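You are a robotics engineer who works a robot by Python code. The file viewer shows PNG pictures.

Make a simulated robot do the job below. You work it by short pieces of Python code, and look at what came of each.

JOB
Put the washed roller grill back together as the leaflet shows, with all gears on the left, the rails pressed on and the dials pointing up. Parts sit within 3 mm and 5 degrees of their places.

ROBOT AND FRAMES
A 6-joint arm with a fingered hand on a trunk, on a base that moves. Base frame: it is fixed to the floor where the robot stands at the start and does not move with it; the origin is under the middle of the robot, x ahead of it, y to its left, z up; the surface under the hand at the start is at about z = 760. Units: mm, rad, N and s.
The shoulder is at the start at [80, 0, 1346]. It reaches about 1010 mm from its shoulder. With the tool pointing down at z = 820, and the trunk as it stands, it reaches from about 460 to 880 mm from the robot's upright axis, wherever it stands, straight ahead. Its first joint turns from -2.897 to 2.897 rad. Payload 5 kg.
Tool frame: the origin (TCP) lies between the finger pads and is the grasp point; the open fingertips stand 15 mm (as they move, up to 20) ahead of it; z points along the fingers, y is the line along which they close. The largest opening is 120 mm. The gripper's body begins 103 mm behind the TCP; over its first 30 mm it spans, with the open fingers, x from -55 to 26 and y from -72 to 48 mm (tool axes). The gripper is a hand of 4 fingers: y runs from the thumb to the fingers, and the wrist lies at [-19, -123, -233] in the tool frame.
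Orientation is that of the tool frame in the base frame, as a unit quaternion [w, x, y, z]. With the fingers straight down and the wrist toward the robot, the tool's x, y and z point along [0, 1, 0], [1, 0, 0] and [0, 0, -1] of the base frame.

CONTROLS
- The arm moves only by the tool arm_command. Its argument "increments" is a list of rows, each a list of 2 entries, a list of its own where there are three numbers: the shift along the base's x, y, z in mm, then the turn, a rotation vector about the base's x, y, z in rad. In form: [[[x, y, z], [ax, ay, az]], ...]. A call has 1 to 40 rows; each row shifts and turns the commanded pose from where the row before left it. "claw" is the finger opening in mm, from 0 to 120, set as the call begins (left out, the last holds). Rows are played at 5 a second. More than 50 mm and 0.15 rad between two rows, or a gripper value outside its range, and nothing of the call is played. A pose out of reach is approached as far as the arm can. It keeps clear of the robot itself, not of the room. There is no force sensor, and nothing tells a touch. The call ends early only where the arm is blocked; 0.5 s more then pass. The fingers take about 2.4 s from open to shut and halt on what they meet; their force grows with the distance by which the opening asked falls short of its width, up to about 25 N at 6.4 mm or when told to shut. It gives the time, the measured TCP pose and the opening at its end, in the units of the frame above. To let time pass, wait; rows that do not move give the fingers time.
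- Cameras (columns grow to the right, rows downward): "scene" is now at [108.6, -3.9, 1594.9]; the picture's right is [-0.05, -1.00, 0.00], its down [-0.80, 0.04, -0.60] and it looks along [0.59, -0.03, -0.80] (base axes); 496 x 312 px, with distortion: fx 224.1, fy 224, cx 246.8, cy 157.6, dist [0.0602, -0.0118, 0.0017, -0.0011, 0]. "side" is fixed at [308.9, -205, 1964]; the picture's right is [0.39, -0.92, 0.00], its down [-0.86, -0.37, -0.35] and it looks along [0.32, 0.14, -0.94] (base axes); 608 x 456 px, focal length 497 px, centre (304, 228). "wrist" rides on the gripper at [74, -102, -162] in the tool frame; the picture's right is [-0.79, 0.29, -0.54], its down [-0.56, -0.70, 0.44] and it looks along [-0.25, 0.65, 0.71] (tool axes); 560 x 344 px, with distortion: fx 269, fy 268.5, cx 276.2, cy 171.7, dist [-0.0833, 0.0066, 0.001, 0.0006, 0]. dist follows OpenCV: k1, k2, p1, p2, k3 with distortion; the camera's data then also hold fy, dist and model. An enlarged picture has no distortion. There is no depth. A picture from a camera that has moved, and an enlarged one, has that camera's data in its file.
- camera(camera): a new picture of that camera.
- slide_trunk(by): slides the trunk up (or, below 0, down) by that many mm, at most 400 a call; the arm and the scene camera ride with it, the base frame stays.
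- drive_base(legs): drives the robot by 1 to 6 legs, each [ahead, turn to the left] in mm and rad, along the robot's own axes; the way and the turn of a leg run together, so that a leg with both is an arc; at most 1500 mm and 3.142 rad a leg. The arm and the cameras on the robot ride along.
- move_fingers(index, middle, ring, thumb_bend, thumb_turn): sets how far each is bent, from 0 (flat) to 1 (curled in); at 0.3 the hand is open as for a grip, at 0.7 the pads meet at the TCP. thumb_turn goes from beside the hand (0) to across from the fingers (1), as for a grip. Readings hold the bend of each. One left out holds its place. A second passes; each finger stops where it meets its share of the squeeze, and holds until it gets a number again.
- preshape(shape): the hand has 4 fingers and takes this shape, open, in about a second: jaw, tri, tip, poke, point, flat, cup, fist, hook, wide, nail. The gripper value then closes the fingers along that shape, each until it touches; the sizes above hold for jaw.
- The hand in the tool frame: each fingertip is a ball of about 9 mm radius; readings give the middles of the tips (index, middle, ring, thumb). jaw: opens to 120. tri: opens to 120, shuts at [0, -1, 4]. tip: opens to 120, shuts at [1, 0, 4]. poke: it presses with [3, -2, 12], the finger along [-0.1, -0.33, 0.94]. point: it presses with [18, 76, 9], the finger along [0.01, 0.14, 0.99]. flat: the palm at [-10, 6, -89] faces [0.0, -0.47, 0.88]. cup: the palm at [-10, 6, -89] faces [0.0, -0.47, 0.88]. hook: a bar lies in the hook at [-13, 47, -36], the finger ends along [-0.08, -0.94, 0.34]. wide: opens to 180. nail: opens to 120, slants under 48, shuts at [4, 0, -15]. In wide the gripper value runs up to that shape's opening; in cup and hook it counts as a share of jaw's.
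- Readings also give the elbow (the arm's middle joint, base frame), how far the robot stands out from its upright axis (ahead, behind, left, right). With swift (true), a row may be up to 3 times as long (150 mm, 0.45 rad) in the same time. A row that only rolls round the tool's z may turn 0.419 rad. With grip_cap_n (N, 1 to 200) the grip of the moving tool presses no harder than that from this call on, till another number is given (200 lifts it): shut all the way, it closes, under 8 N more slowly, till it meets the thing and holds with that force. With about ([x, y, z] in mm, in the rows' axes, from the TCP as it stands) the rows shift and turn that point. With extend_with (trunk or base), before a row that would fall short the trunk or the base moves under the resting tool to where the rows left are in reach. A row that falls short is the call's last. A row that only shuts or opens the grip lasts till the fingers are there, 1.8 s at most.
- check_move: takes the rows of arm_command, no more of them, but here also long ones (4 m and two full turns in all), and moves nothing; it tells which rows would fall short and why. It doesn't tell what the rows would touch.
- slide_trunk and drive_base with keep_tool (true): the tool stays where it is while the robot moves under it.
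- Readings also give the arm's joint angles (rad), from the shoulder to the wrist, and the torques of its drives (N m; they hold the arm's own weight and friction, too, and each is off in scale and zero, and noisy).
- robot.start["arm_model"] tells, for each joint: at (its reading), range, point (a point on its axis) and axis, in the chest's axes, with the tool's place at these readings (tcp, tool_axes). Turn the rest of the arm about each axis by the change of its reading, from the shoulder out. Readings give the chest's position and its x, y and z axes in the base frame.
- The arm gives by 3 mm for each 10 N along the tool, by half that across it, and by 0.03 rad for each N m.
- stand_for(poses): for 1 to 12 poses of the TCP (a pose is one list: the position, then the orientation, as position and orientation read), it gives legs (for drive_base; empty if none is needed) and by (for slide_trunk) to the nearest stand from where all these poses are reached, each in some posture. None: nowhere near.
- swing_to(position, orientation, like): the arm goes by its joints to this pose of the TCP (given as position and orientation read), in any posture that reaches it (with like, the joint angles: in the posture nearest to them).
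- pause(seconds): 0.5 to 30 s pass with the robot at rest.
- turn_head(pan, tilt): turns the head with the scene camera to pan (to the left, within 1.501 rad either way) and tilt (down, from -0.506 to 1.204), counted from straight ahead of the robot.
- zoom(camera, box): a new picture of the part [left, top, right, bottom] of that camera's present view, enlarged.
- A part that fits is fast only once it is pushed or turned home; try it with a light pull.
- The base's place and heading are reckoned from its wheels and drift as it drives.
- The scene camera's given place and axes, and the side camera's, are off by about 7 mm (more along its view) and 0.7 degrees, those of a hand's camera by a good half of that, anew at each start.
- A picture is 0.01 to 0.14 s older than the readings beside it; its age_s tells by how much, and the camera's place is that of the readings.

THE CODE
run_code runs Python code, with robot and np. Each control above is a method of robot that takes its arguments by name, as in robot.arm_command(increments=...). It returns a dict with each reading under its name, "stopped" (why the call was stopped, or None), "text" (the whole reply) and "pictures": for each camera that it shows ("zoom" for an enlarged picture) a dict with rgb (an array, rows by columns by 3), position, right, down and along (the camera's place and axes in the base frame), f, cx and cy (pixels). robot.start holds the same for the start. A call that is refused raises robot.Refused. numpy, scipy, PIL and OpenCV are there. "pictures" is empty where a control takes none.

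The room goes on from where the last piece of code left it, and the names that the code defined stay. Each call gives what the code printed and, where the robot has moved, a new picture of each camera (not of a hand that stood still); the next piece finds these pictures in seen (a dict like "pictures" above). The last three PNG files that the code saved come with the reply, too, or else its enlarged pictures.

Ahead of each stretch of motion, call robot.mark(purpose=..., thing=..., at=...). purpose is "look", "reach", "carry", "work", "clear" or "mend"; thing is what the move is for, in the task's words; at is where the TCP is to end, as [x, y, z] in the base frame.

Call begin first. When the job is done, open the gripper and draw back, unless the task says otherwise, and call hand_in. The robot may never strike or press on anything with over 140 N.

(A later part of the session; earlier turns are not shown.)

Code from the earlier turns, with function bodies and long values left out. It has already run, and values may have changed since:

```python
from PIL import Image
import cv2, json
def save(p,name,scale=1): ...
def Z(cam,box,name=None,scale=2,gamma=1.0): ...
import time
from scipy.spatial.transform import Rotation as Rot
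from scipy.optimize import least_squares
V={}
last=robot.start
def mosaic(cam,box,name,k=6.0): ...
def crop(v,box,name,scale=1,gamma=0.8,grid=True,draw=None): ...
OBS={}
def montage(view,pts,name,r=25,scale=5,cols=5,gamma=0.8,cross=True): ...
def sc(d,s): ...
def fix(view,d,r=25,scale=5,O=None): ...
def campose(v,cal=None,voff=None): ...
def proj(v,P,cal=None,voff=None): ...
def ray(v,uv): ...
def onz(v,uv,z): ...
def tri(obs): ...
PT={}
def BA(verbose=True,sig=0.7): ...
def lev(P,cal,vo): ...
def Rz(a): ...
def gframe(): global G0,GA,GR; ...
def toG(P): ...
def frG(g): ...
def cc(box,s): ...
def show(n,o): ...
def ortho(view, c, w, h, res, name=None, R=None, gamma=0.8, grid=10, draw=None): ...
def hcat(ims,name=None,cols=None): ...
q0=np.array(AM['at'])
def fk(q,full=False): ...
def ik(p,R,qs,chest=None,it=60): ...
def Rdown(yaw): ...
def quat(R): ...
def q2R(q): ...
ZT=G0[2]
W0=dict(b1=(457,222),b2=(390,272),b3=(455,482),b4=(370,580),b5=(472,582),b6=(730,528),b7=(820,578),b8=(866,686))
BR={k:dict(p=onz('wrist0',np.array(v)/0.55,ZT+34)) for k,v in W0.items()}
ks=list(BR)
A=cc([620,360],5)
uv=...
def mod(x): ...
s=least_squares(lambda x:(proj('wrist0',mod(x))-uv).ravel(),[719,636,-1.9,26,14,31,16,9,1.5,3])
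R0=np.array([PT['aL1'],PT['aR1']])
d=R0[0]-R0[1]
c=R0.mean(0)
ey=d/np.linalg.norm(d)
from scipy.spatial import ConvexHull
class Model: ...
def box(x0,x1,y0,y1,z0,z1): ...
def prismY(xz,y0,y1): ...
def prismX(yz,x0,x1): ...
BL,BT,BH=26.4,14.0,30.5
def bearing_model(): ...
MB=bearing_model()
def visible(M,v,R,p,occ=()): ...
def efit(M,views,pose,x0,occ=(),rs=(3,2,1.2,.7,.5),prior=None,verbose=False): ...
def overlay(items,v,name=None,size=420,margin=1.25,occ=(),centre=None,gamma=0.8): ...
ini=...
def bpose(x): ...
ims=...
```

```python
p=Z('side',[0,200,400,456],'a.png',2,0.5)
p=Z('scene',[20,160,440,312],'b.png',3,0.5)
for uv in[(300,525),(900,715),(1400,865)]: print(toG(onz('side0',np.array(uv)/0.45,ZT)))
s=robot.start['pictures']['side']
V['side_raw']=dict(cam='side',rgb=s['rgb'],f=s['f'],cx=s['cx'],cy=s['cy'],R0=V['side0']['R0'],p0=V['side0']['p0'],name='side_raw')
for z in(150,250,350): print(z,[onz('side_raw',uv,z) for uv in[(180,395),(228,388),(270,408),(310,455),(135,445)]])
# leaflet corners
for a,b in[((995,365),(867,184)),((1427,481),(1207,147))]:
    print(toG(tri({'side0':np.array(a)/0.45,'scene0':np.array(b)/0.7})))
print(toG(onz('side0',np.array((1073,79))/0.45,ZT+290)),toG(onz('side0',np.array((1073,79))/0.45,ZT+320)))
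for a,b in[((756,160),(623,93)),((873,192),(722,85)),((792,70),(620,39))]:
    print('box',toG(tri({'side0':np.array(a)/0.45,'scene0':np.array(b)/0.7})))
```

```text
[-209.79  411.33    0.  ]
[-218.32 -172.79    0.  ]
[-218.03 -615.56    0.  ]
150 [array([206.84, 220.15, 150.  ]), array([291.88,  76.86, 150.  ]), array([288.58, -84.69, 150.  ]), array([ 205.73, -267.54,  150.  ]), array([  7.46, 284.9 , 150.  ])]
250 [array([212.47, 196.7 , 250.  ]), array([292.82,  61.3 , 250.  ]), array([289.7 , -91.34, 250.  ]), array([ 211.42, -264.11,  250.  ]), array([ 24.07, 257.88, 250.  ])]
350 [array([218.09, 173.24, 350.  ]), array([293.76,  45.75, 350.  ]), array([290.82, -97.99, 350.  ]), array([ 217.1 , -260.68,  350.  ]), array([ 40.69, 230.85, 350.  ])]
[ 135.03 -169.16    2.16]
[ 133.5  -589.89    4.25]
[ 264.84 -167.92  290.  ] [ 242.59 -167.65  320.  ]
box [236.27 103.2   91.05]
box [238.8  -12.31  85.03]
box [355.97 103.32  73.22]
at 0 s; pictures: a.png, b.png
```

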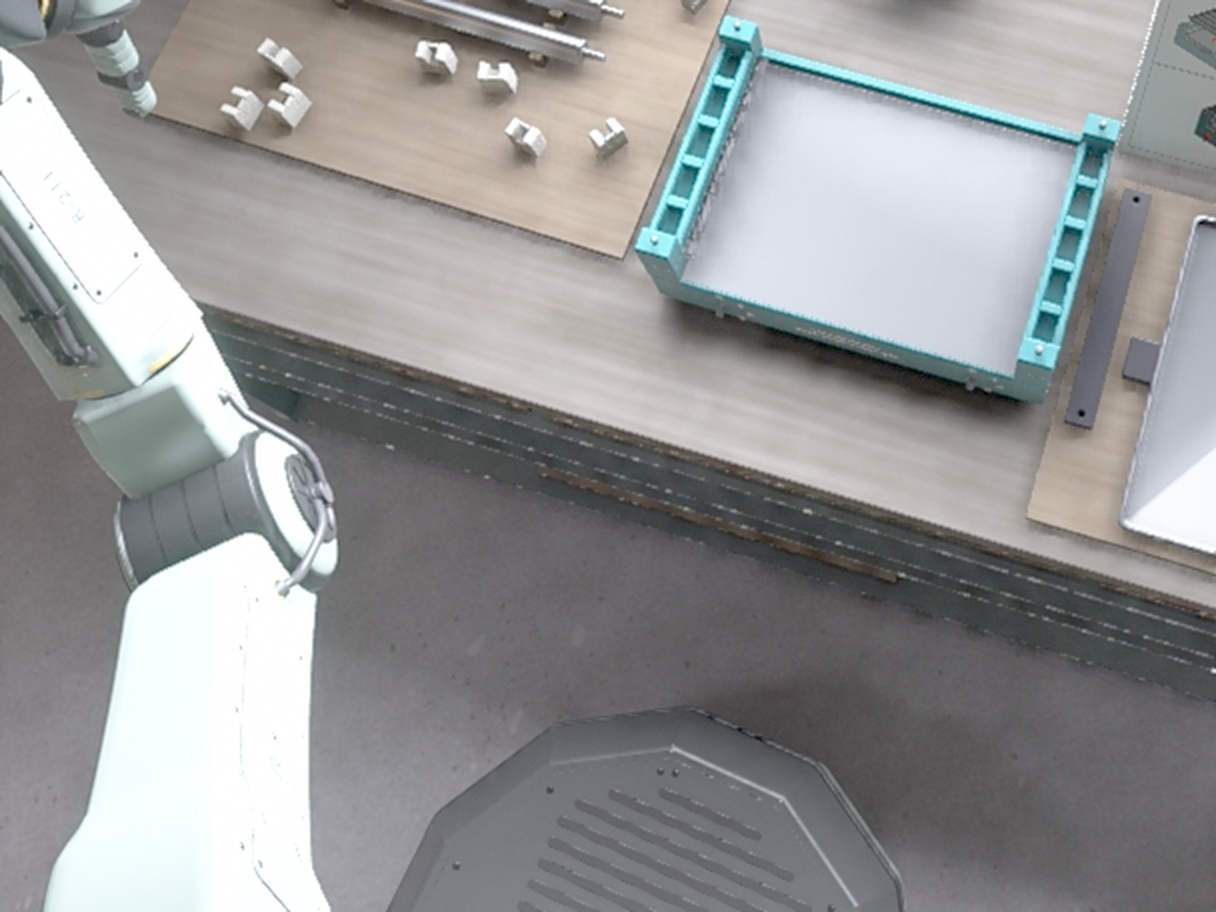

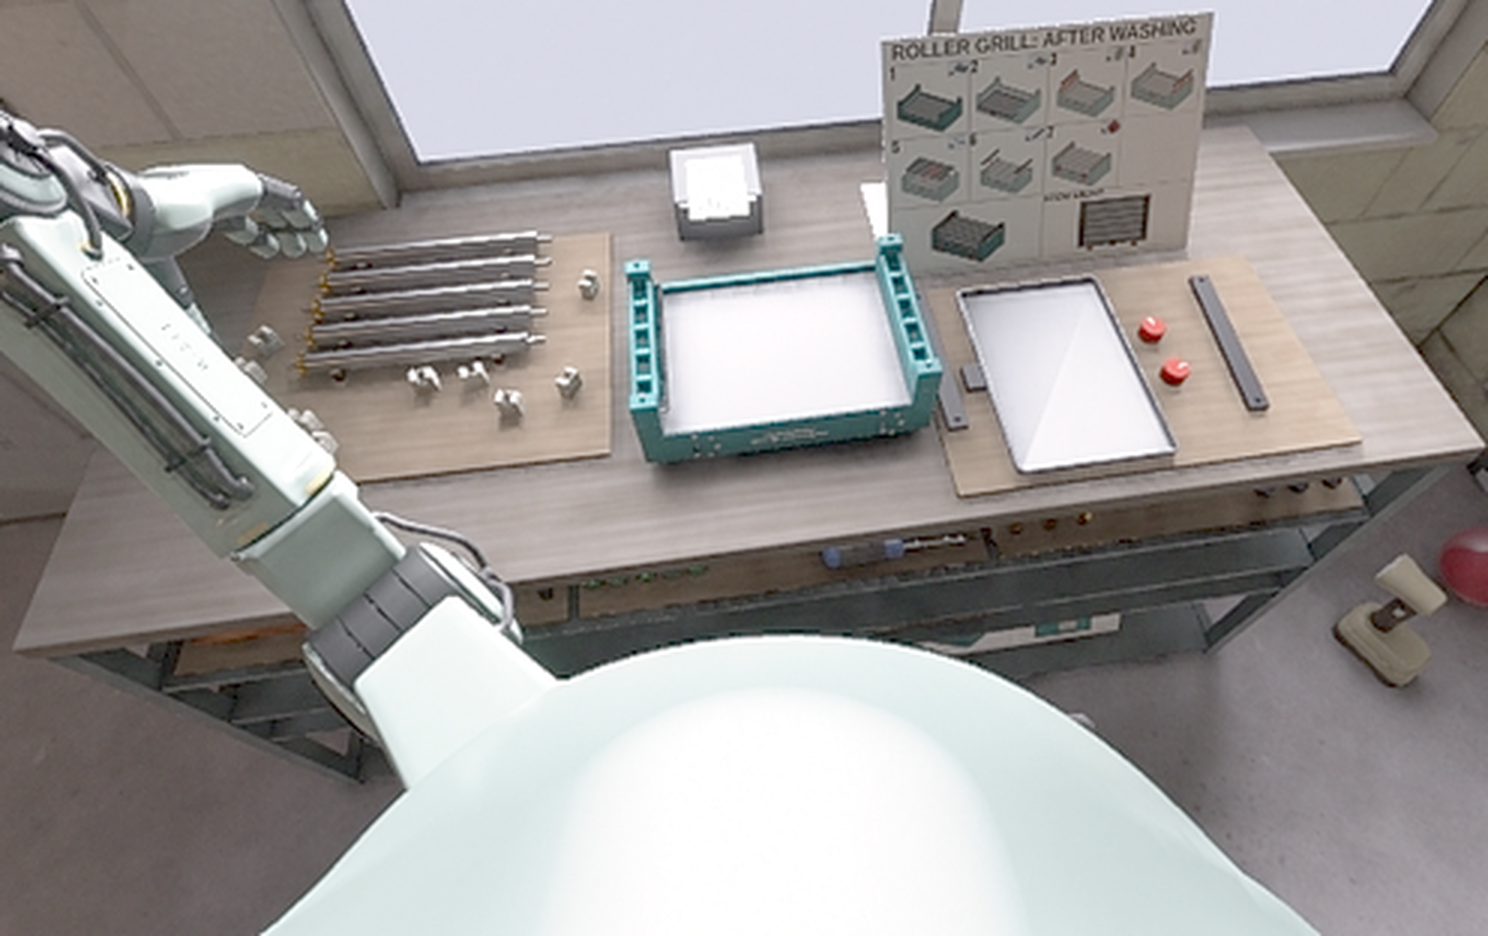

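```python
from scipy.spatial.transform import Slerp
CMD=dict(p=np.array(robot.start['position'],float),R=q2R(robot.start['orientation']))
def pose_now(): return np.array(last['position'],float),q2R(last['orientation'])
def path(wps,v=45,w=0.135,blend=40,start=None,ease=True,vend=None):
    P=[CMD['p'] if start is None else start[0]];Rs=[CMD['R'] if start is None else start[1]]
    for a in wps:
        P.append(np.array(a[0],float)); Rs.append(Rs[-1] if a[1] is None else a[1])
    vs=[a[2] if len(a)>2 else v for a in wps]
    def lerp(a,b,t): return (a[0]+(b[0]-a[0])*t, Rot.from_rotvec(Rot.from_matrix(b[1]@a[1].T).as_rotvec()*t).as_matrix()@a[1])
    N=[(p,R) for p,R in zip(P,Rs)]; L=[max(np.linalg.norm(P[i+1]-P[i]),Rot.from_matrix(Rs[i+1]@Rs[i].T).magnitude()*150,1e-6) for i in range(len(P)-1)]
    bl=[0]+[min(blend,0.45*L[i],0.45*L[i+1]) for i in range(len(L)-1)]+[0]
    S=[];VV=[]
    for i in range(len(L)):
        for t in np.linspace(bl[i]/L[i],1-bl[i+1]/L[i],30): S.append(lerp(N[i],N[i+1],t)); VV.append(vs[i])
        if i<len(L)-1:
            a=S[-1]; c=lerp(N[i+1],N[i+2],bl[i+1]/L[i+1])
            for t in np.linspace(0,1,14)[1:-1]: S.append(lerp(lerp(a,N[i+1],t),lerp(N[i+1],c,t),t)); VV.append(vs[i]+(vs[i+1]-vs[i])*t)
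    T=[0]
    for i in range(1,len(S)):
        T.append(T[-1]+max(np.linalg.norm(S[i][0]-S[i-1][0])/VV[i],Rot.from_matrix(S[i][1]@S[i-1][1].T).magnitude()/w,1e-9))
    T=np.array(T)
    if ease and T[-1]>1.5:
        n=int(np.ceil(T[-1]+1.1)); sp=np.ones(n); sp[0]=0.5; sp[-1]=0.4
    else: n=max(1,int(np.ceil(T[-1]-1e-6))); sp=np.ones(n)
    ts=np.cumsum(sp)/sp.sum()*T[-1]; out=[]
    for t in ts:
        i=min(max(np.searchsorted(T,t),1),len(T)-1); out.append(lerp(S[i-1],S[i],min(1,(t-T[i-1])/(T[i]-T[i-1]))))
    return out
def rows_of(ps,start=None):
    p,R=(CMD['p'],CMD['R']) if start is None else start; rows=[]
    for a,b in ps: rows.append([[float(x) for x in a-p],[float(x) for x in Rot.from_matrix(b@R.T).as_rotvec()]]); p,R=a,b
    return rows
def rep(r=None):
    r=r or last; p,R=pose_now()
    print('t',r['time'],'stop',r['stopped'],'pos',p,'G',toG(p),'err',p-CMD['p'],Rot.from_matrix(R@CMD['R'].T).as_rotvec()*1e3,'w',r['width'],'chest',r['chest position'])
def upd(r):
    global last; last=r; return r
def go(wps,hold=0,quiet=False,**kw):
    arm={k:kw.pop(k) for k in('claw','grip_cap_n','extend_with') if k in kw}
    ps=path(wps,**kw); ps+= [ps[-1]]*hold
    for i in range(0,len(ps),40):
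        r=upd(robot.arm_command(increments=rows_of(ps[i:i+40]),**arm)); CMD['p'],CMD['R']=ps[i:i+40][-1]
        if r['stopped']: print(r['text']); break
    if not quiet: rep()
    return r
def grip(claw,n=1,**kw):
    r=upd(robot.arm_command(increments=[[[0,0,0],[0,0,0]]]*n,claw=claw,**kw)); rep(); print(r['fingertips'],r['bend']); return r
def simpath(ps,chest=None,q=None):
    q=np.array(last['joint angles']) if q is None else q; c=np.array(last['chest position']) if chest is None else np.array(chest); ms=[];el=[]
    for p,R in ps:
        q,ok,m=ik(p,R,q,c); ms.append(m if ok else -9); el.append(fk(q,True)[2][3][2]+c[2])
    return np.round(ms,2),min(el),q
def RG(yaw_deg,tx=0,ty=0): return Rdown(GA+np.radians(yaw_deg))@Rot.from_rotvec([np.radians(tx),0,0]).as_matrix()@Rot.from_rotvec([0,np.radians(ty),0]).as_matrix()
def mark(purpose,thing,at): robot.mark(purpose=purpose,thing=thing,at=[float(a) for a in at])
W1=(frG([-70,20,235]),RG(-52)); W2=(frG([-78,-262,110]),RG(-90))
ps=path([W1,(frG([-78,-245,190]),RG(-90)),W2]); print(len(ps),simpath(ps))
print(robot.check_move(increments=rows_of(ps))['text'])
ps2=ps[-1:]+[(frG([-49,-250,20]),RG(-90)),(frG([-100,-250,200]),RG(-90)),(frG([-310,-50,150]),RG(0)),(frG([-310,0,75]),RG(0)),(frG([-100,0,75]),RG(0))]
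print(robot.check_move(increments=rows_of(ps2))['text'])
```

```text
19 (array([ 0.06,  0.03,  0.01, -0.01, -0.02, -0.02, -0.02, -0.01,  0.01,  0.02,  0.04,  0.06,  0.07,  0.09,  0.11,  0.14,  0.2 ,  0.3 ,  0.34]), np.float64(994.7332115889761), array([ 0.27,  0.51,  0.  ,  1.45, -0.6 , -1.67,  1.04]))
every row is in reach
fingertips at the last pose, as now bent (base frame): [[669.0, -340.0, 865.0], [647.0, -343.0, 864.0], [625.0, -345.0, 869.0], [647.0, -204.0, 867.0]]
would fall short: row 5, 6 (row 5: the arm would meet the robot's body; short by 55.0 mm and 0.0 rad; another posture of the arm reaches the last pose; with extend_with the robot looks for a place from which the rows are in reach)
fingertips at the last pose, as now bent (base frame): [[671.0, 1.0, 830.0], [674.0, -21.0, 829.0], [676.0, -43.0, 834.0], [535.0, -21.0, 832.0]]
at 0 s; pictures: scene, wrist, side
```

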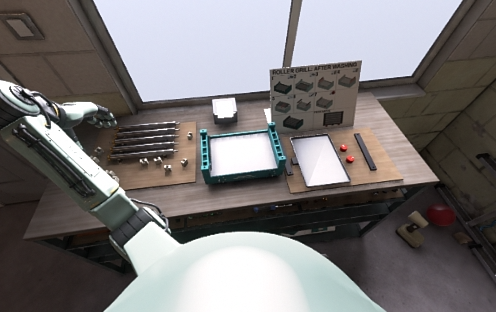

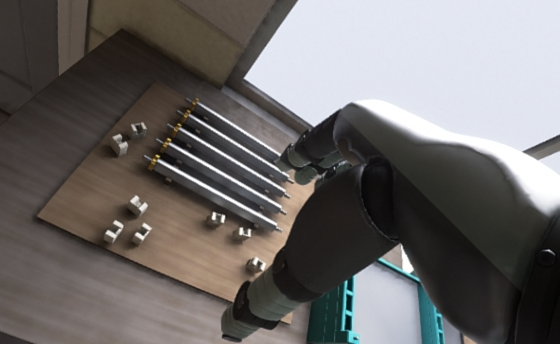

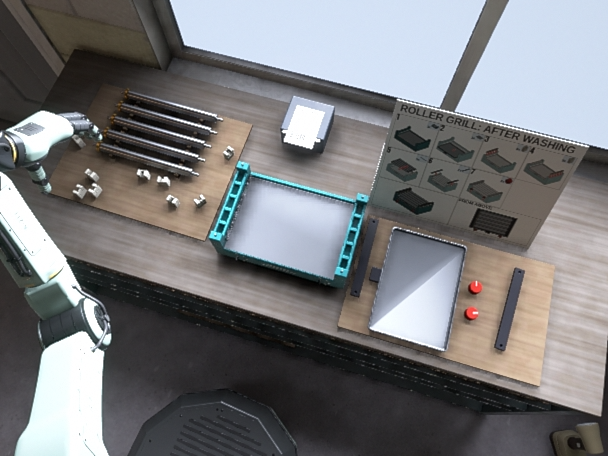

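```python
def P7(p,R): return [float(a) for a in list(p)+quat(R)]
r=robot.stand_for(poses=[P7(frG([-49,-262,14]),RG(-90)),P7(frG([-310,0,75]),RG(0)),P7(frG([-310,0,130]),RG(0)),P7(frG([-100,0,75]),RG(0))]); print(r['text'])
for ch in(1346,1400,1430,1460,1490):
    o=[]
    for p,R in[(frG([-49,-275,14]),RG(-90)),(frG([-310,0,75]),RG(0)),(frG([-310,0,130]),RG(0))]:
        q,ok,m=ik(p,R,q0,[0,0,ch]); o.append((ok,round(m,2),q.round(2),(fk(q,True)[2][3]+[0,0,ch]).round()))
    print(ch); [print('  ',a) for a in o]
for gx in(-200,-230,-260,-290): print(gx,robot.check_move(increments=rows_of([(frG([-100,0,200]),RG(0)),(frG([gx,0,75]),RG(0))]))['text'][:120])
```

```text
legs: [[0.0, -0.785], [212.1, 0.0], [0.0, 0.785]]
by: 100.0
1346
   (np.True_, np.float64(0.61), array([ 0.27,  0.57,  0.  ,  1.06, -0.6 , -1.4 ,  1.23]), array([ 323.,  -69., 1024.]))
   (np.True_, np.float64(0.16), array([ 0.33, -0.38,  0.  ,  2.4 ,  0.26, -1.43, -0.4 ]), array([-30.,  38., 954.]))
   (np.True_, np.float64(0.03), array([ 0.33, -0.31,  0.  ,  2.53,  0.26, -1.62, -0.35]), array([ -2.,  28., 946.]))
1400
   (np.True_, np.float64(0.76), array([ 0.27,  0.6 ,  0.  ,  0.85, -0.63, -1.25,  1.33]), array([ 331.,  -71., 1085.]))
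   (np.True_, np.float64(0.3), array([ 0.33, -0.42,  0.  ,  2.27,  0.27, -1.26, -0.45]), array([ -44.,   43., 1013.]))
   (np.True_, np.float64(0.16), array([ 0.33, -0.38,  0.  ,  2.41,  0.26, -1.43, -0.4 ]), array([ -29.,   38., 1008.]))
1430
   (np.True_, np.float64(0.65), array([ 0.27,  0.64,  0.  ,  0.69, -0.66, -1.15,  1.41]), array([ 343.,  -74., 1126.]))
   (np.True_, np.float64(0.38), array([ 0.33, -0.43,  0.  ,  2.18,  0.28, -1.17, -0.47]), array([ -47.,   44., 1044.]))
   (np.True_, np.float64(0.23), array([ 0.33, -0.41,  0.  ,  2.33,  0.27, -1.33, -0.42]), array([ -39.,   41., 1041.]))
1460
   (np.True_, np.float64(0.37), array([ 0.27,  0.73,  0.  ,  0.4 , -0.72, -1.  ,  1.55]), array([ 370.,  -82., 1184.]))
   (np.True_, np.float64(0.47), array([ 0.33, -0.43,  0.  ,  2.1 ,  0.29, -1.08, -0.5 ]), array([ -48.,   44., 1074.]))
   (np.True_, np.float64(0.31), array([ 0.33, -0.42,  0.  ,  2.25,  0.27, -1.24, -0.45]), array([ -45.,   43., 1073.]))
1490
   (np.False_, np.float64(0.28), array([ 0.27,  0.75,  0.  ,  0.31, -0.73, -0.93,  1.59]), array([ 373.,  -83., 1217.]))
   (np.True_, np.float64(0.56), array([ 0.33, -0.43,  0.  ,  2.01,  0.31, -1.  , -0.53]), array([ -46.,   44., 1104.]))
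   (np.True_, np.float64(0.4), array([ 0.33, -0.43,  0.  ,  2.17,  0.28, -1.15, -0.48]), array([ -48.,   44., 1104.]))
-200 every row is in reach
fingertips at the last pose, as now bent (base frame): [[571.0, -9.0, 830.0], [575.0, -31.0, 829.0
-230 every row is in reach
fingertips at the last pose, as now bent (base frame): [[541.0, -13.0, 830.0], [545.0, -34.0, 829.
-260 every row is in reach
fingertips at the last pose, as now bent (base frame): [[512.0, -16.0, 830.0], [515.0, -38.0, 829.
-290 would fall short: row 2 (row 2: the arm would meet the robot's body; short by 20.0 mm and 0.0 rad; the last pose is in r
at 0 s; pictures: scene, wrist, side
```

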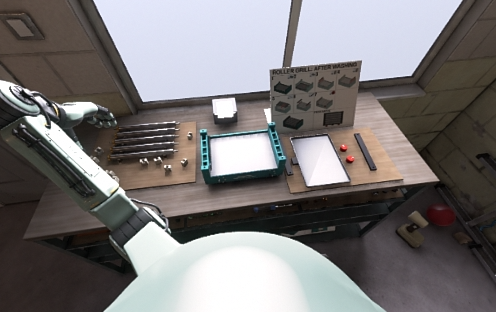

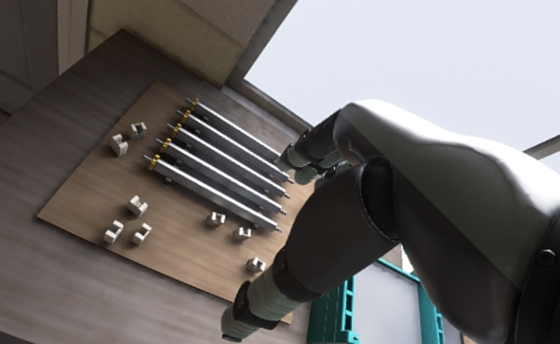

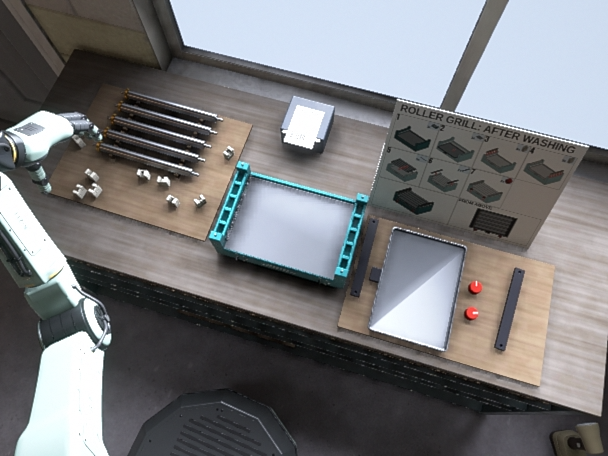

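```python
def ikb(p,R,base,ch,qs=None):
    bx,by,h=base; B=Rz(h); pl=B.T@(np.asarray(p)-[bx,by,0]); Rl=B.T@R
    if qs is None:
        w=pl+Rl@np.array([-19,-123,-233.]); az=np.arctan2(w[1],w[0]-80)
        yaw=np.arctan2(Rl[1,1],Rl[0,1])-az; yaw=(yaw+np.pi)%(2*np.pi)-np.pi
        qs=np.array([-az,0.4,0,1.4,0.4*np.sin(yaw),-1.4,-yaw*0.9])
    q,ok,m=ik(pl,Rl,qs,[1.2,0.5,ch],it=40)
    if not ok: return -9,q
    return min(m,q[3]-0.35,q[1]+0.15),q
def RW(deg): return Rdown(np.radians(deg))
picks=dict(b1=58,b2=-20,b3=-9.5,b4=91,b5=86,b6=15,b7=20,b8=-6,b9=60,b10=76)
T={k:(np.r_[BR[k]['x'][:2],ZT+34],RW(a)) for k,a in picks.items()}
for nm,sy,yaw in(('L+',1,90),('L-',1,-90),('R+',-1,90),('R-',-1,-90)):
    for gx in(-73,73): T[nm+str(gx)]=(frG([gx,sy*152,114]),RG(yaw)); 
    T[nm+'hi']=(frG([-73,sy*152,165]),RG(yaw))
T['ro5']=(np.array([915,453,784.]),RG(0,-35)); T['ro1']=(frG([-73,0,104]),RG(0,-35))
print(RG(0,-35)[:,2])
t=time.time()
for base in[(110,100,.7),(100,150,.7),(100,150,1.0),(95,200,.9),(95,200,.3),(100,150,.3),(95,250,.6)]:
  for ch in(1250,1300,1346):
    o={k:ikb(p,R,base,ch)[0] for k,(p,R) in T.items()}
    print(base,ch,{k:round(float(v),2) for k,v in o.items() if v<0.12})
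print(time.time()-t)
```

```text
[ 0.57  0.06 -0.82]
(110, 100, 0.7) 1250 {'L+-73': -0.35, 'L+73': -0.11, 'L+hi': -0.42, 'L--73': -0.28, 'L-73': -0.1, 'L-hi': -0.36, 'R+-73': -0.34, 'R+73': -9.0, 'R+hi': -0.42, 'R--73': 0.09, 'R-hi': -0.01, 'ro1': 0.05}
(110, 100, 0.7) 1300 {'L+-73': -0.26, 'L+73': -0.02, 'L+hi': -0.35, 'L--73': -0.19, 'L-73': -0.02, 'L-hi': -0.28, 'R+-73': -0.24, 'R+73': -9.0, 'R+hi': -0.34, 'R-hi': 0.09, 'ro1': 0.0}
(110, 100, 0.7) 1346 {'L+-73': -0.18, 'L+73': 0.06, 'L+hi': -0.27, 'L--73': -0.1, 'L-73': 0.07, 'L-hi': -0.2, 'R+-73': -0.13, 'R+73': -9.0, 'R+hi': -0.25, 'ro1': -0.02}
(100, 150, 0.7) 1250 {'L+-73': -0.37, 'L+73': -0.11, 'L+hi': -0.44, 'L--73': -0.22, 'L-73': -0.05, 'L-hi': -0.31, 'R+-73': -0.22, 'R+73': -9.0, 'R+hi': -0.32, 'R-hi': 0.07}
(100, 150, 0.7) 1300 {'L+-73': -0.29, 'L+73': -0.02, 'L+hi': -0.37, 'L--73': -0.12, 'L-73': 0.03, 'L-hi': -0.22, 'R+-73': -0.1, 'R+73': -9.0, 'R+hi': -0.23, 'ro1': 0.11}
(100, 150, 0.7) 1346 {'b10': 0.04, 'L+-73': -0.21, 'L+73': 0.07, 'L+hi': -0.3, 'L--73': -0.03, 'L-hi': -0.13, 'R+-73': 0.03, 'R+73': -9.0, 'R+hi': -0.12, 'ro1': 0.08}
(100, 150, 1.0) 1250 {'L+-73': -0.36, 'L+73': -0.07, 'L+hi': -0.43, 'L--73': -0.18, 'L-73': -0.01, 'L-hi': -0.27, 'R+-73': -0.06, 'R+73': -9.0, 'R+hi': -0.2, 'R-hi': 0.11}
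(100, 150, 1.0) 1300 {'b10': 0.03, 'L+-73': -0.28, 'L+73': 0.02, 'L+hi': -0.36, 'L--73': -0.09, 'L-73': 0.08, 'L-hi': -0.19, 'R+-73': -9.0, 'R+73': -9.0, 'R+hi': -0.07}
(100, 150, 1.0) 1346 {'b10': -9.0, 'L+-73': -0.19, 'L+hi': -0.28, 'L--73': 0.01, 'L-hi': -0.1, 'R+-73': -9.0, 'R+73': -9.0, 'R+hi': -9.0}
(95, 200, 0.9) 1250 {'L+-73': -0.38, 'L+73': -0.08, 'L+hi': -0.45, 'L--73': -0.14, 'L-73': 0.03, 'L-hi': -0.23, 'R+-73': -9.0, 'R+73': -9.0, 'R+hi': -9.0}
(95, 200, 0.9) 1300 {'b10': -9.0, 'L+-73': -0.3, 'L+73': 0.02, 'L+hi': -0.38, 'L--73': -0.04, 'L-73': 0.11, 'L-hi': -0.14, 'R+-73': -9.0, 'R+73': -9.0, 'R+hi': -9.0}
(95, 200, 0.9) 1346 {'b10': -9.0, 'L+-73': -0.22, 'L+hi': -0.31, 'L--73': 0.06, 'L-hi': -0.05, 'R+-73': -9.0, 'R+73': -9.0, 'R+hi': -9.0}
(95, 200, 0.3) 1250 {'L+-73': -0.4, 'L+73': -0.14, 'L+hi': -0.47, 'L--73': -0.21, 'L-73': -0.05, 'L-hi': -0.3, 'R+-73': -0.2, 'R+73': -9.0, 'R+hi': -0.3, 'R-hi': 0.09}
(95, 200, 0.3) 1300 {'L+-73': -0.32, 'L+73': -0.06, 'L+hi': -0.4, 'L--73': -0.11, 'L-73': 0.04, 'L-hi': -0.21, 'R+-73': -0.07, 'R+73': -9.0, 'R+hi': -0.2}
(95, 200, 0.3) 1346 {'L+-73': -0.24, 'L+73': 0.04, 'L+hi': -0.33, 'L--73': -0.01, 'L-hi': -0.12, 'R+-73': -9.0, 'R+73': -9.0, 'R+hi': -0.08, 'ro1': 0.11}
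(100, 150, 0.3) 1250 {'L+-73': -0.37, 'L+73': -0.13, 'L+hi': -0.44, 'L--73': -0.26, 'L-73': -0.1, 'L-hi': -0.35, 'R+-73': -0.32, 'R+73': -9.0, 'R+hi': -0.41, 'R--73': 0.12, 'R-hi': 0.01, 'ro1': 0.08}
(100, 150, 0.3) 1300 {'L+-73': -0.29, 'L+73': -0.05, 'L+hi': -0.37, 'L--73': -0.17, 'L-73': -0.01, 'L-hi': -0.27, 'R+-73': -0.22, 'R+73': -9.0, 'R+hi': -0.33, 'R-hi': 0.12, 'ro1': 0.03}
(100, 150, 0.3) 1346 {'L+-73': -0.21, 'L+73': 0.04, 'L+hi': -0.3, 'L--73': -0.08, 'L-73': 0.07, 'L-hi': -0.18, 'R+-73': -0.11, 'R+73': -9.0, 'R+hi': -0.23, 'ro1': 0.01}
(95, 250, 0.6) 1250 {'L+-73': -0.42, 'L+73': -0.12, 'L+hi': -0.49, 'L--73': -0.11, 'L-73': 0.03, 'L-hi': -0.21, 'R+-73': -9.0, 'R+73': -9.0, 'R+hi': -9.0}
(95, 250, 0.6) 1300 {'b10': 0.08, 'L+-73': -0.34, 'L+73': -0.02, 'L+hi': -0.42, 'L--73': -0.01, 'L-hi': -0.12, 'R+-73': -9.0, 'R+73': -9.0, 'R+hi': -9.0}
(95, 250, 0.6) 1346 {'b10': -9.0, 'L+-73': -0.25, 'L+73': 0.08, 'L+hi': -0.35, 'L--73': 0.09, 'L-hi': -0.02, 'R+-73': -9.0, 'R+73': -9.0, 'R+hi': -9.0}
3.401787042617798
at 0 s; pictures: none, as the robot has not moved
```

```python
t=time.time(); res=[]
keysP=list(picks); 
for bx in(-40,0,40,70):
 for by in(60,120,180,240):
  for h in(0.2,0.7):
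   for ch in(1250,1300,1346,1400):
    o={k:ikb(p,R,(bx,by,h),ch)[0] for k,(p,R) in T.items()}
    bad={k:round(float(v),2) for k,v in o.items() if v<0.03}
    res.append((len([k for k in bad if not k.startswith('R+')]),(bx,by,h),ch,bad))
res.sort(key=lambda a:(a[0],len(a[3])))
for a in res[:25]: print(a)
print(time.time()-t)
```

```text
(3, (70, 240, 0.2), 1400, {'b10': -9.0, 'L+-73': -0.11, 'L+hi': -0.21, 'R+-73': -9.0, 'R+73': -9.0, 'R+hi': -9.0})
(4, (40, 240, 0.2), 1346, {'b10': -9.0, 'L+-73': -0.17, 'L+hi': -0.26, 'L-hi': -0.03, 'R+-73': -9.0, 'R+73': -9.0, 'R+hi': -9.0})
(4, (70, 180, 0.7), 1346, {'b10': -9.0, 'L+-73': -0.18, 'L+hi': -0.27, 'L-hi': -0.07, 'R+-73': -9.0, 'R+73': -9.0, 'R+hi': -9.0})
(4, (70, 240, 0.2), 1346, {'b10': -9.0, 'L+-73': -0.22, 'L+hi': -0.31, 'L-hi': -0.06, 'R+-73': -9.0, 'R+73': -9.0, 'R+hi': -9.0})
(4, (70, 240, 0.7), 1346, {'b10': -9.0, 'L+-73': -0.2, 'L+hi': -0.3, 'L-hi': -0.0, 'R+-73': -9.0, 'R+73': -9.0, 'R+hi': -9.0})
(5, (0, 180, 0.2), 1250, {'b10': -9.0, 'L+-73': -0.24, 'L+hi': -0.31, 'L--73': -0.13, 'L-hi': -0.21, 'R+-73': -9.0, 'R+73': -9.0, 'R+hi': -9.0})
(5, (40, 120, 0.7), 1250, {'b10': -9.0, 'L+-73': -0.26, 'L+hi': -0.34, 'L--73': -0.18, 'L-hi': -0.26, 'R+-73': -0.0, 'R+73': -9.0, 'R+hi': -0.14})
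(5, (40, 180, 0.2), 1300, {'b10': -9.0, 'L+-73': -0.22, 'L+hi': -0.31, 'L--73': -0.09, 'L-hi': -0.18, 'R+-73': -9.0, 'R+73': -9.0, 'R+hi': -0.05})
(5, (40, 180, 0.7), 1250, {'b10': -9.0, 'L+-73': -0.3, 'L+hi': -0.37, 'L--73': -0.13, 'L-hi': -0.21, 'R+-73': -9.0, 'R+73': -9.0, 'R+hi': -9.0})
(5, (40, 180, 0.7), 1300, {'b10': -9.0, 'L+-73': -0.21, 'L+hi': -0.3, 'L--73': -0.03, 'L-hi': -0.13, 'R+-73': -9.0, 'R+73': -9.0, 'R+hi': -9.0})
(5, (40, 240, 0.2), 1300, {'b10': -9.0, 'L+-73': -0.25, 'L+hi': -0.34, 'L--73': -0.02, 'L-hi': -0.12, 'R+-73': -9.0, 'R+73': -9.0, 'R+hi': -9.0})
(5, (70, 120, 0.7), 1300, {'b10': -9.0, 'L+-73': -0.23, 'L+hi': -0.31, 'L--73': -0.13, 'L-hi': -0.22, 'R+-73': -0.06, 'R+73': -9.0, 'R+hi': -0.18})
(5, (70, 180, 0.2), 1300, {'L+-73': -0.27, 'L+73': 0.01, 'L+hi': -0.35, 'L--73': -0.12, 'L-hi': -0.21, 'R+-73': -0.06, 'R+73': -9.0, 'R+hi': -0.19})
(5, (70, 180, 0.2), 1346, {'b10': -9.0, 'L+-73': -0.19, 'L+hi': -0.28, 'L--73': -0.03, 'L-hi': -0.13, 'R+-73': -9.0, 'R+73': -9.0, 'R+hi': -0.08})
(5, (70, 180, 0.7), 1300, {'b10': -9.0, 'L+-73': -0.26, 'L+hi': -0.35, 'L--73': -0.06, 'L-hi': -0.16, 'R+-73': -9.0, 'R+73': -9.0, 'R+hi': -9.0})
(5, (70, 240, 0.7), 1300, {'b10': -9.0, 'L+-73': -0.29, 'L+hi': -0.37, 'L--73': 0.01, 'L-hi': -0.09, 'R+-73': -9.0, 'R+73': -9.0, 'R+hi': -9.0})
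(6, (0, 240, 0.7), 1300, {'b10': -9.0, 'L+-73': -0.14, 'L+73': -9.0, 'L+hi': -0.23, 'L-hi': -0.02, 'R+-73': -9.0, 'R+73': -9.0, 'R+hi': -9.0, 'R-73': -9.0})
(6, (40, 120, 0.7), 1300, {'b1': -9.0, 'b10': -9.0, 'L+-73': -0.18, 'L+hi': -0.27, 'L--73': -0.09, 'L-hi': -0.18, 'R+-73': -9.0, 'R+73': -9.0, 'R+hi': -0.0})
(6, (40, 180, 0.2), 1346, {'b1': -0.04, 'b10': -9.0, 'L+-73': -0.14, 'L+hi': -0.23, 'L--73': 0.0, 'L-hi': -0.1, 'R+-73': -9.0, 'R+73': -9.0, 'R+hi': -9.0})
(6, (40, 240, 0.2), 1250, {'b10': -9.0, 'L+-73': -0.34, 'L+73': 0.01, 'L+hi': -0.41, 'L--73': -0.12, 'L-hi': -0.21, 'R+-73': -9.0, 'R+73': -9.0, 'R+hi': -9.0})
(6, (40, 240, 0.7), 1250, {'b10': -9.0, 'L+-73': -0.31, 'L+73': -0.08, 'L+hi': -0.39, 'L--73': -0.06, 'L-hi': -0.15, 'R+-73': -9.0, 'R+73': -9.0, 'R+hi': -9.0})
(6, (40, 240, 0.7), 1300, {'b10': -9.0, 'L+-73': -0.23, 'L+73': -9.0, 'L+hi': -0.32, 'L-hi': -0.06, 'R+-73': -9.0, 'R+73': -9.0, 'R+hi': -9.0, 'R-73': -9.0})
(6, (40, 240, 0.7), 1346, {'b10': -9.0, 'L+-73': -0.14, 'L+73': -9.0, 'L+hi': -0.24, 'L-hi': 0.02, 'R+-73': -9.0, 'R+73': -9.0, 'R+hi': -9.0, 'R-73': -9.0})
(6, (70, 120, 0.2), 1300, {'L+-73': -0.22, 'L+hi': -0.31, 'L--73': -0.18, 'L-73': 0.01, 'L-hi': -0.27, 'R+-73': -0.2, 'R+73': -9.0, 'R+hi': -0.3, 'ro1': 0.02})
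(6, (70, 120, 0.7), 1250, {'L+-73': -0.31, 'L+73': -0.03, 'L+hi': -0.38, 'L--73': -0.22, 'L-73': -0.02, 'L-hi': -0.3, 'R+-73': -0.18, 'R+73': -9.0, 'R+hi': -0.28})
45.85947299003601
at 0 s; pictures: none, as the robot has not moved
```

```python
def chk(poses,base=(0,0,0),dz=0,pre=None):
    bx,by,h=base; B=Rz(h); ps=[(B.T@(np.asarray(p)-[bx,by,dz]),B.T@R) for p,R in poses]
    return robot.check_move(increments=rows_of(ps))['text'].split('\n')[0]
for h in(0.4,0.6,0.75,0.9):
  for dz in(0,80):
    ps=[(frG([-100,0,120]),RG(0)),(frG([-310,0,100]),RG(0)),(frG([-310,0,75]),RG(0)),(frG([-100,0,75]),RG(0))]
    print(h,dz,chk(ps,(0,0,h),dz),ikb(*ps[1],(0,0,h),1346+dz))
```

```text
0.4 0 every row is in reach (np.float64(-0.15481633984900803), array([ 0.86, -0.3 ,  0.  ,  2.43,  0.33, -1.56, -0.47]))
0.4 80 would fall short: row 2, 3 (row 2: the arm would meet the robot's body; short by 16.0 mm and 0.0 rad; another posture of the arm reaches the last pose; with extend_with the robot looks for a place from which the rows are in reach) (np.float64(-0.22451244698616227), array([ 0.86, -0.37,  0.  ,  2.23,  0.34, -1.31, -0.56]))
0.6 0 every row is in reach (np.float64(-0.11775468447848322), array([ 1.1 , -0.27,  0.  ,  2.4 ,  0.35, -1.58, -0.5 ]))
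0.6 80 every row is in reach (np.float64(-0.18854127672023444), array([ 1.1 , -0.34,  0.  ,  2.21,  0.36, -1.33, -0.6 ]))
0.75 0 would fall short: row 1 (row 1: joint 5 at its end (1 is at the shoulder); short by 779.0 mm and 0.576 rad; another posture of the arm reaches the last pose; with extend_with the robot looks for a place from which the rows are in reach) (np.float64(-0.08741117923472641), array([ 1.27, -0.24,  0.  ,  2.38,  0.36, -1.59, -0.51]))
0.75 80 every row is in reach (np.float64(-0.15886394236319615), array([ 1.27, -0.31,  0.  ,  2.19,  0.37, -1.35, -0.61]))
0.9 0 would fall short: row 1 (row 1: joint 5 at its end (1 is at the shoulder); short by 872.0 mm and 0.733 rad; another posture of the arm reaches the last pose; with extend_with the robot looks for a place from which the rows are in reach) (np.float64(-0.056137353702834236), array([ 1.43, -0.21,  0.  ,  2.35,  0.37, -1.6 , -0.52]))
0.9 80 would fall short: row 1 (row 1: joint 5 at its end (1 is at the shoulder); short by 856.0 mm and 0.698 rad; another posture of the arm reaches the last pose; with extend_with the robot looks for a place from which the rows are in reach) (np.float64(-0.1279918755518699), array([ 1.43, -0.28,  0.  ,  2.16,  0.37, -1.36, -0.62]))
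at 0 s; pictures: scene, wrist, side
```

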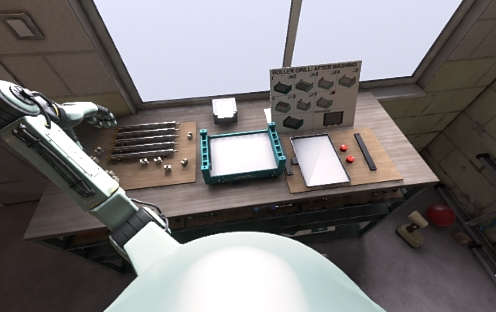

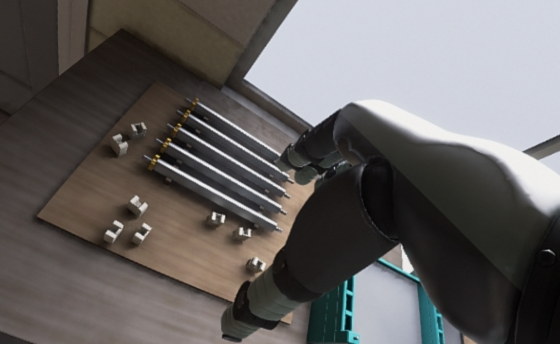

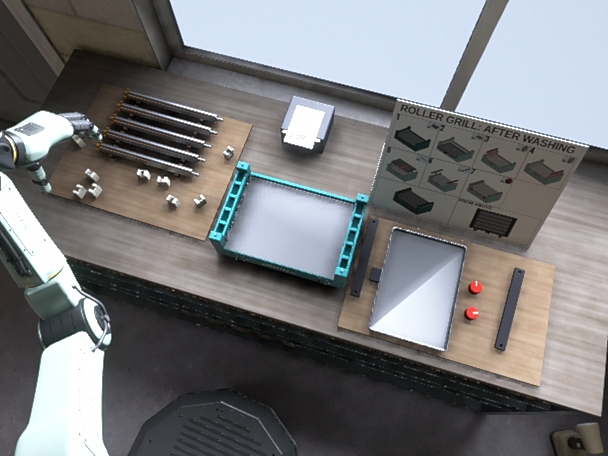

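```python
W1=(frG([-60,-20,190]),RG(-50))
ps=path([W1]); print(simpath(ps))
mark('reach','tray',frG([-78,-262,18]))
r=upd(robot.preshape(shape='tri')); print(r['fingertips'],r['bend'],r['width'])
go([W1],claw=40); print(last['fingertips'],last['bend'])
```

```text
(array([0.06, 0.04, 0.03, 0.03, 0.03, 0.04, 0.06, 0.08, 0.11, 0.14, 0.17, 0.19]), np.float64(983.051563767701), array([-0.09,  0.38,  0.  ,  1.93, -0.49, -1.82,  0.62]))
[[10.3, 68.3, 4.1], [-11.1, 68.8, 4.6], [-32.4, -8.0, -62.6], [0.0, -70.3, 1.9]] [0.31, 0.3, 0.94, 0.3, 0.97] 118.6
t 3.9 stop None pos [647.1 -28.5 949.6] G [-58.86 -19.42 190.26] err [1.07 0.7  0.26] [ 0.    0.   -2.58] w 39.0 chest [1.3, 0.5, 1346.8]
[[10.8, 29.7, 4.8], [-10.3, 28.2, 4.7], [-32.7, -7.9, -65.0], [-0.6, -29.6, 3.8]] [0.57, 0.56, 0.95, 0.57, 1.0]
at 4 s; pictures: scene, wrist, side
```

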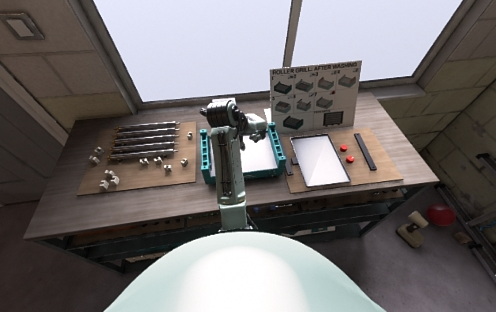

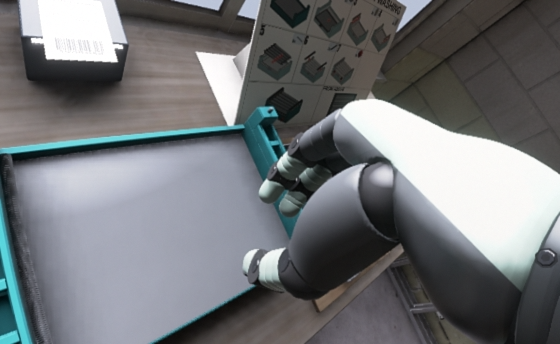

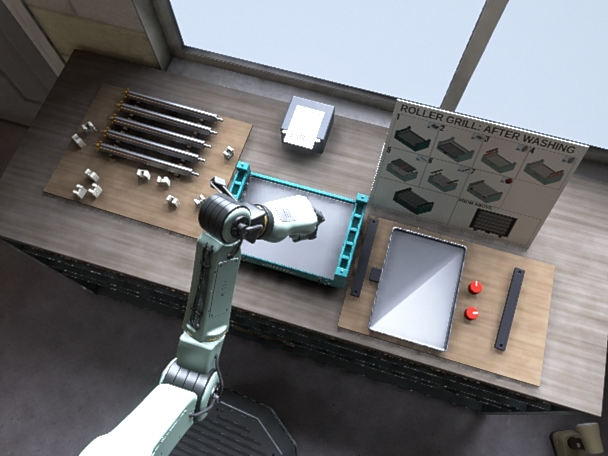

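```python
mosaic('wrist',[0,0,400,344],'wrist1',k=3); mosaic('scene',[70,110,200,205],'scene1'); mosaic('side',[190,170,350,260],'side1')
crop('wrist1',None,'a.png',1); crop('scene1',None,'b.png',1.5); crop('side1',None,'c.png',1.3)
print(V['scene1']['p0'],V['scene1']['R0']-V['scene0']['R0'])
```

```text
[ 108.8   -3.8 1594.9] [[ 0. -0. -0.]
 [-0. -0.  0.]
 [ 0.  0. -0.]]
at 4 s; pictures: a.png, b.png, c.png
```

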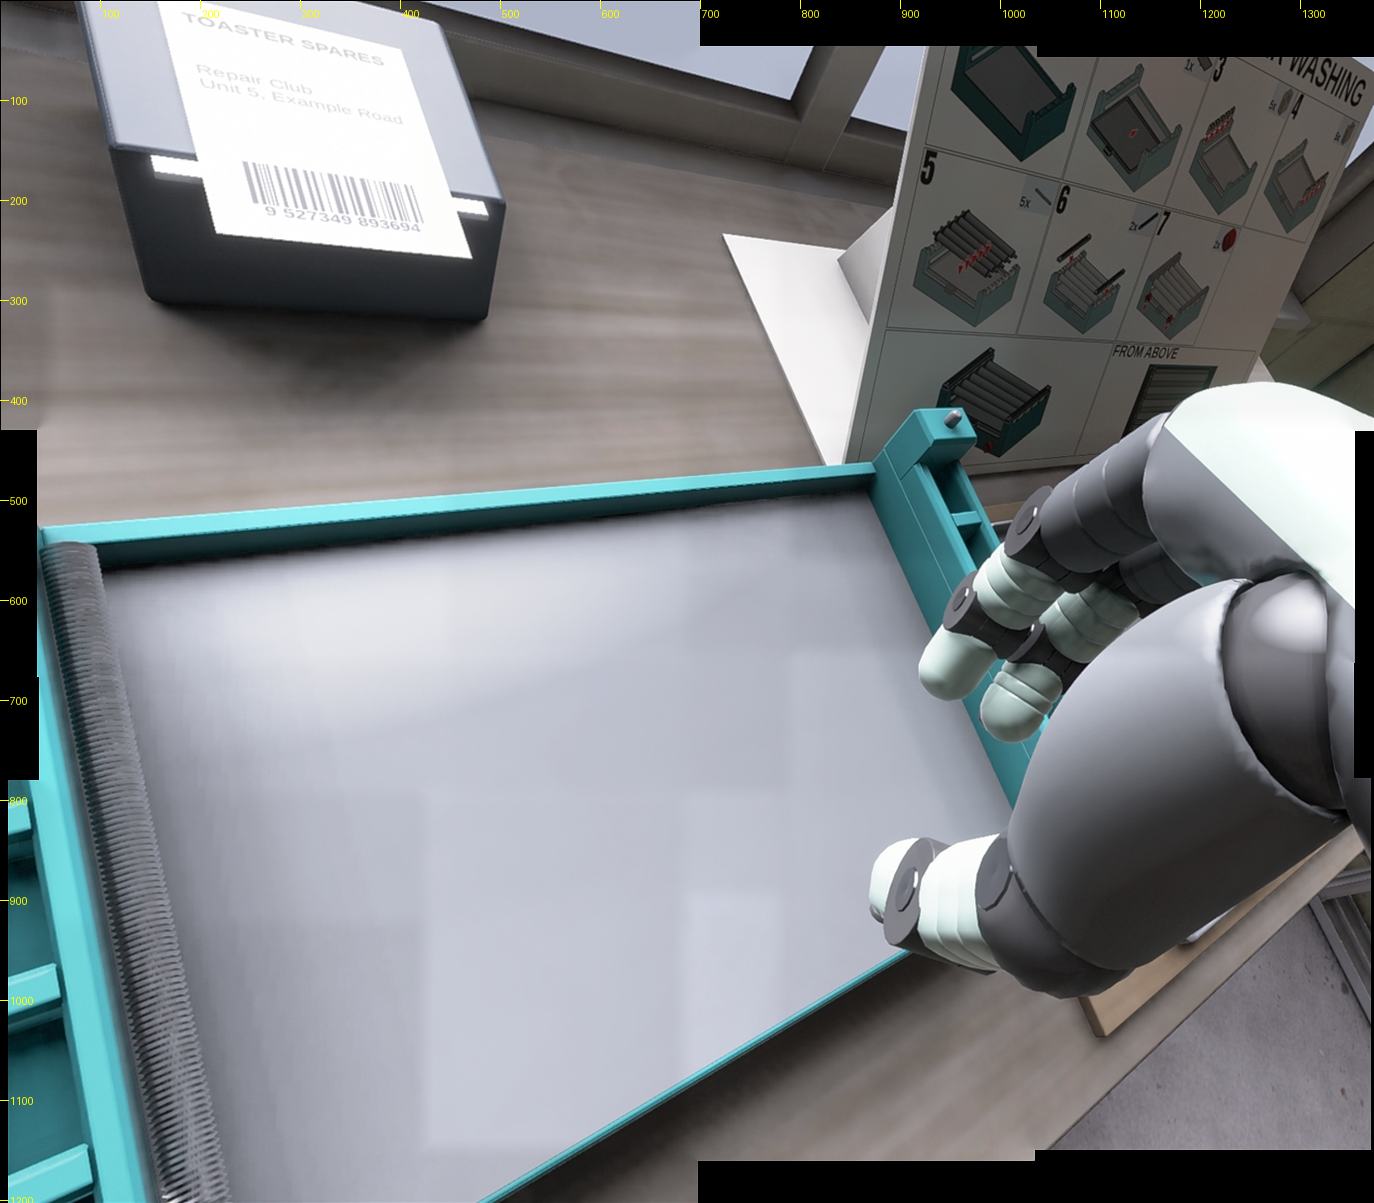

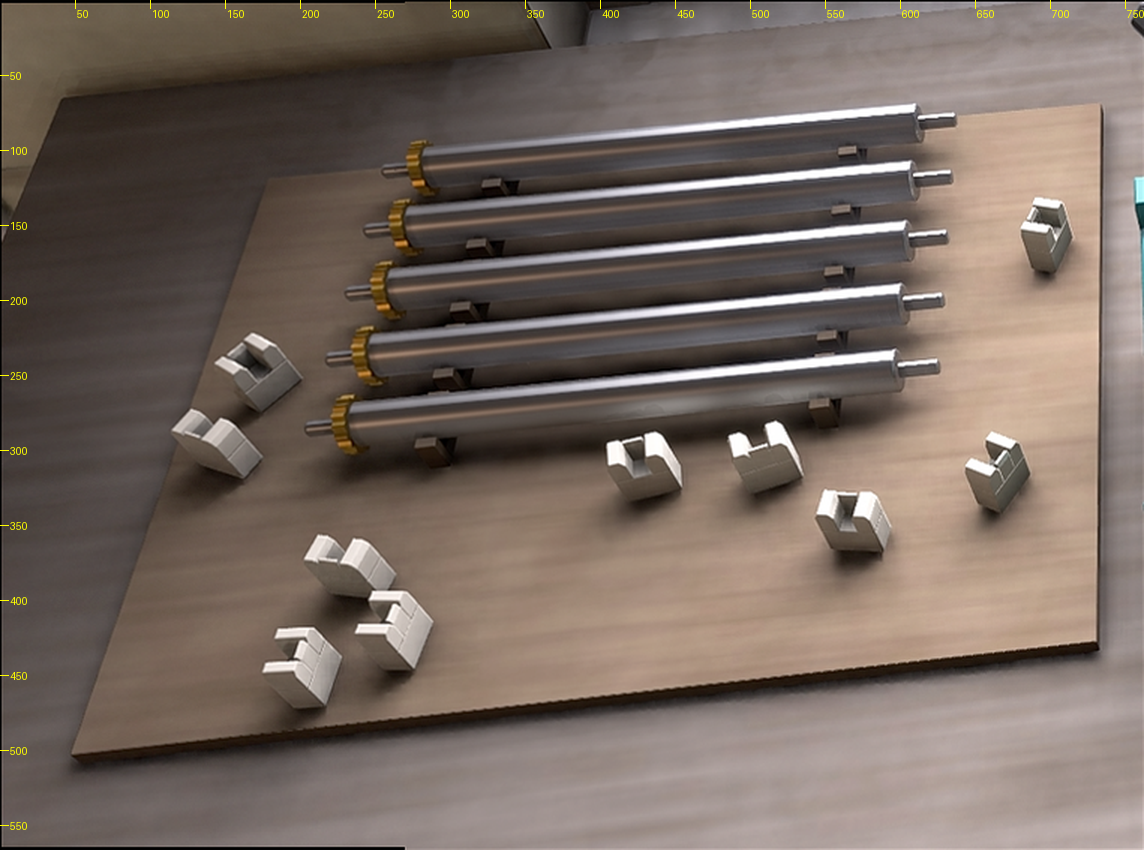

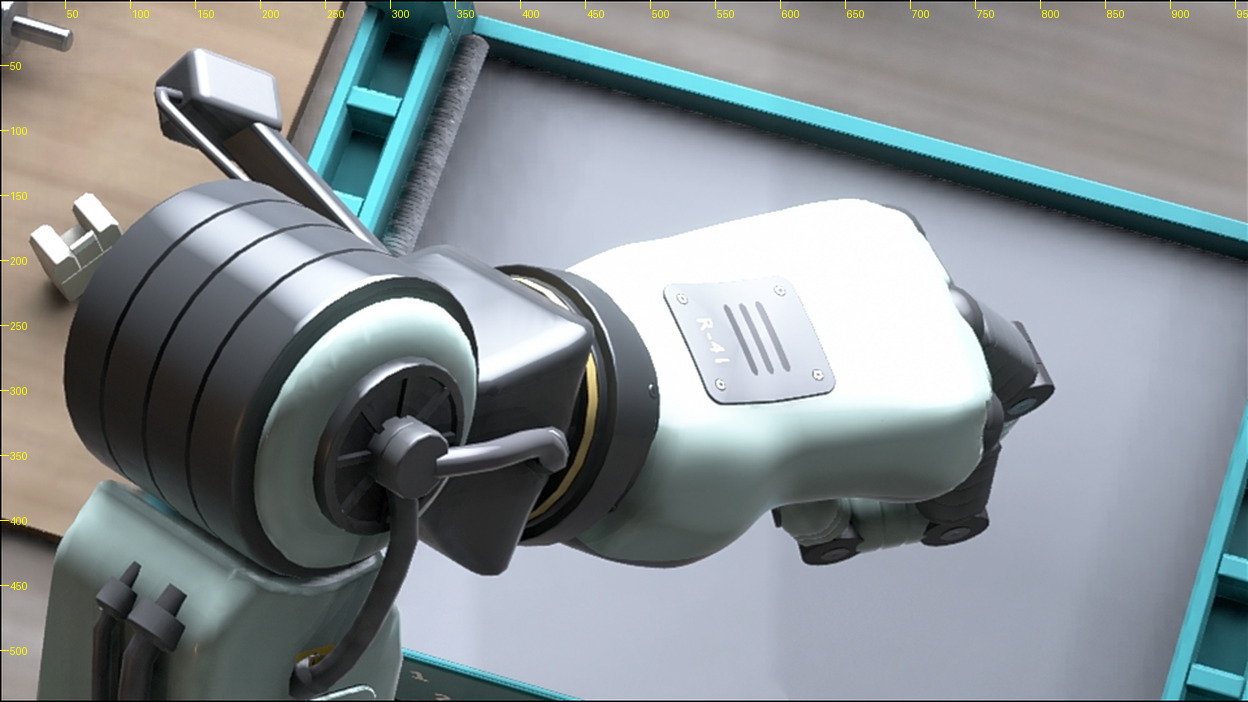

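```python
N={}
N['wrist1']=dict(lfl=(216,233),lfr=(472,258),lbr=(400,50),pBR=(957,415),mRfl=(1100,1034),g1=(886,326),g2=(927,146),g3=(1113,341),stand=(722,234),dL1=(87,1145),dL2=(56,965))
N['side0']={**sc(dict(lfl=(766,192),lfr=(846,212),lbr=(876,114),g1=(1025,287),g2=(1046,205),g3=(1238,343)),0.45),'dL1':(1358.5,911.5),'dL2':(1390,829),'T1':(113,356),'T2':(213,313),'T3':(260,343),'T4':(158,390)}
N['scene0']=sc(dict(lfl=(643,117),lfr=(708,111),lbr=(699,48),g1=(874,101),g2=(870,26),g3=(1043,87),stand=(837,78)),0.7); N['scene0'].update(dL1=(854.6,420.4),dL2=(852.5,379))
N['side1']=sc(dict(T1=(683,298),T2=(780,290),T3=(818,374),T4=(721,384)),1.3)
N['scene1']=sc(dict(mLfl=(72,753),mLbl=(268,179),mLbr=(1100,104),mLfr=(1096,641)),1.5)
for v in N: OBS.setdefault(v,{}).update(N[v])
montage('wrist1',N['wrist1'],'a.png');montage('side0',N['side0'],'b.png');
montage('scene0',N['scene0'],'c1.png');montage('side1',N['side1'],'c2.png');montage('scene1',N['scene1'],'c3.png')
o=Image.new('RGB',(1250,1000)); o.paste(Image.open('c1.png'),(0,0)); o.paste(Image.open('c2.png'),(0,500)); o.paste(Image.open('c3.png'),(0,750))
import os; [os.remove(f'c{i}.png') for i in(1,2,3)]; o.save('c.png')
```

```text
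at 4 s; pictures: a.png, b.png, c.png
```

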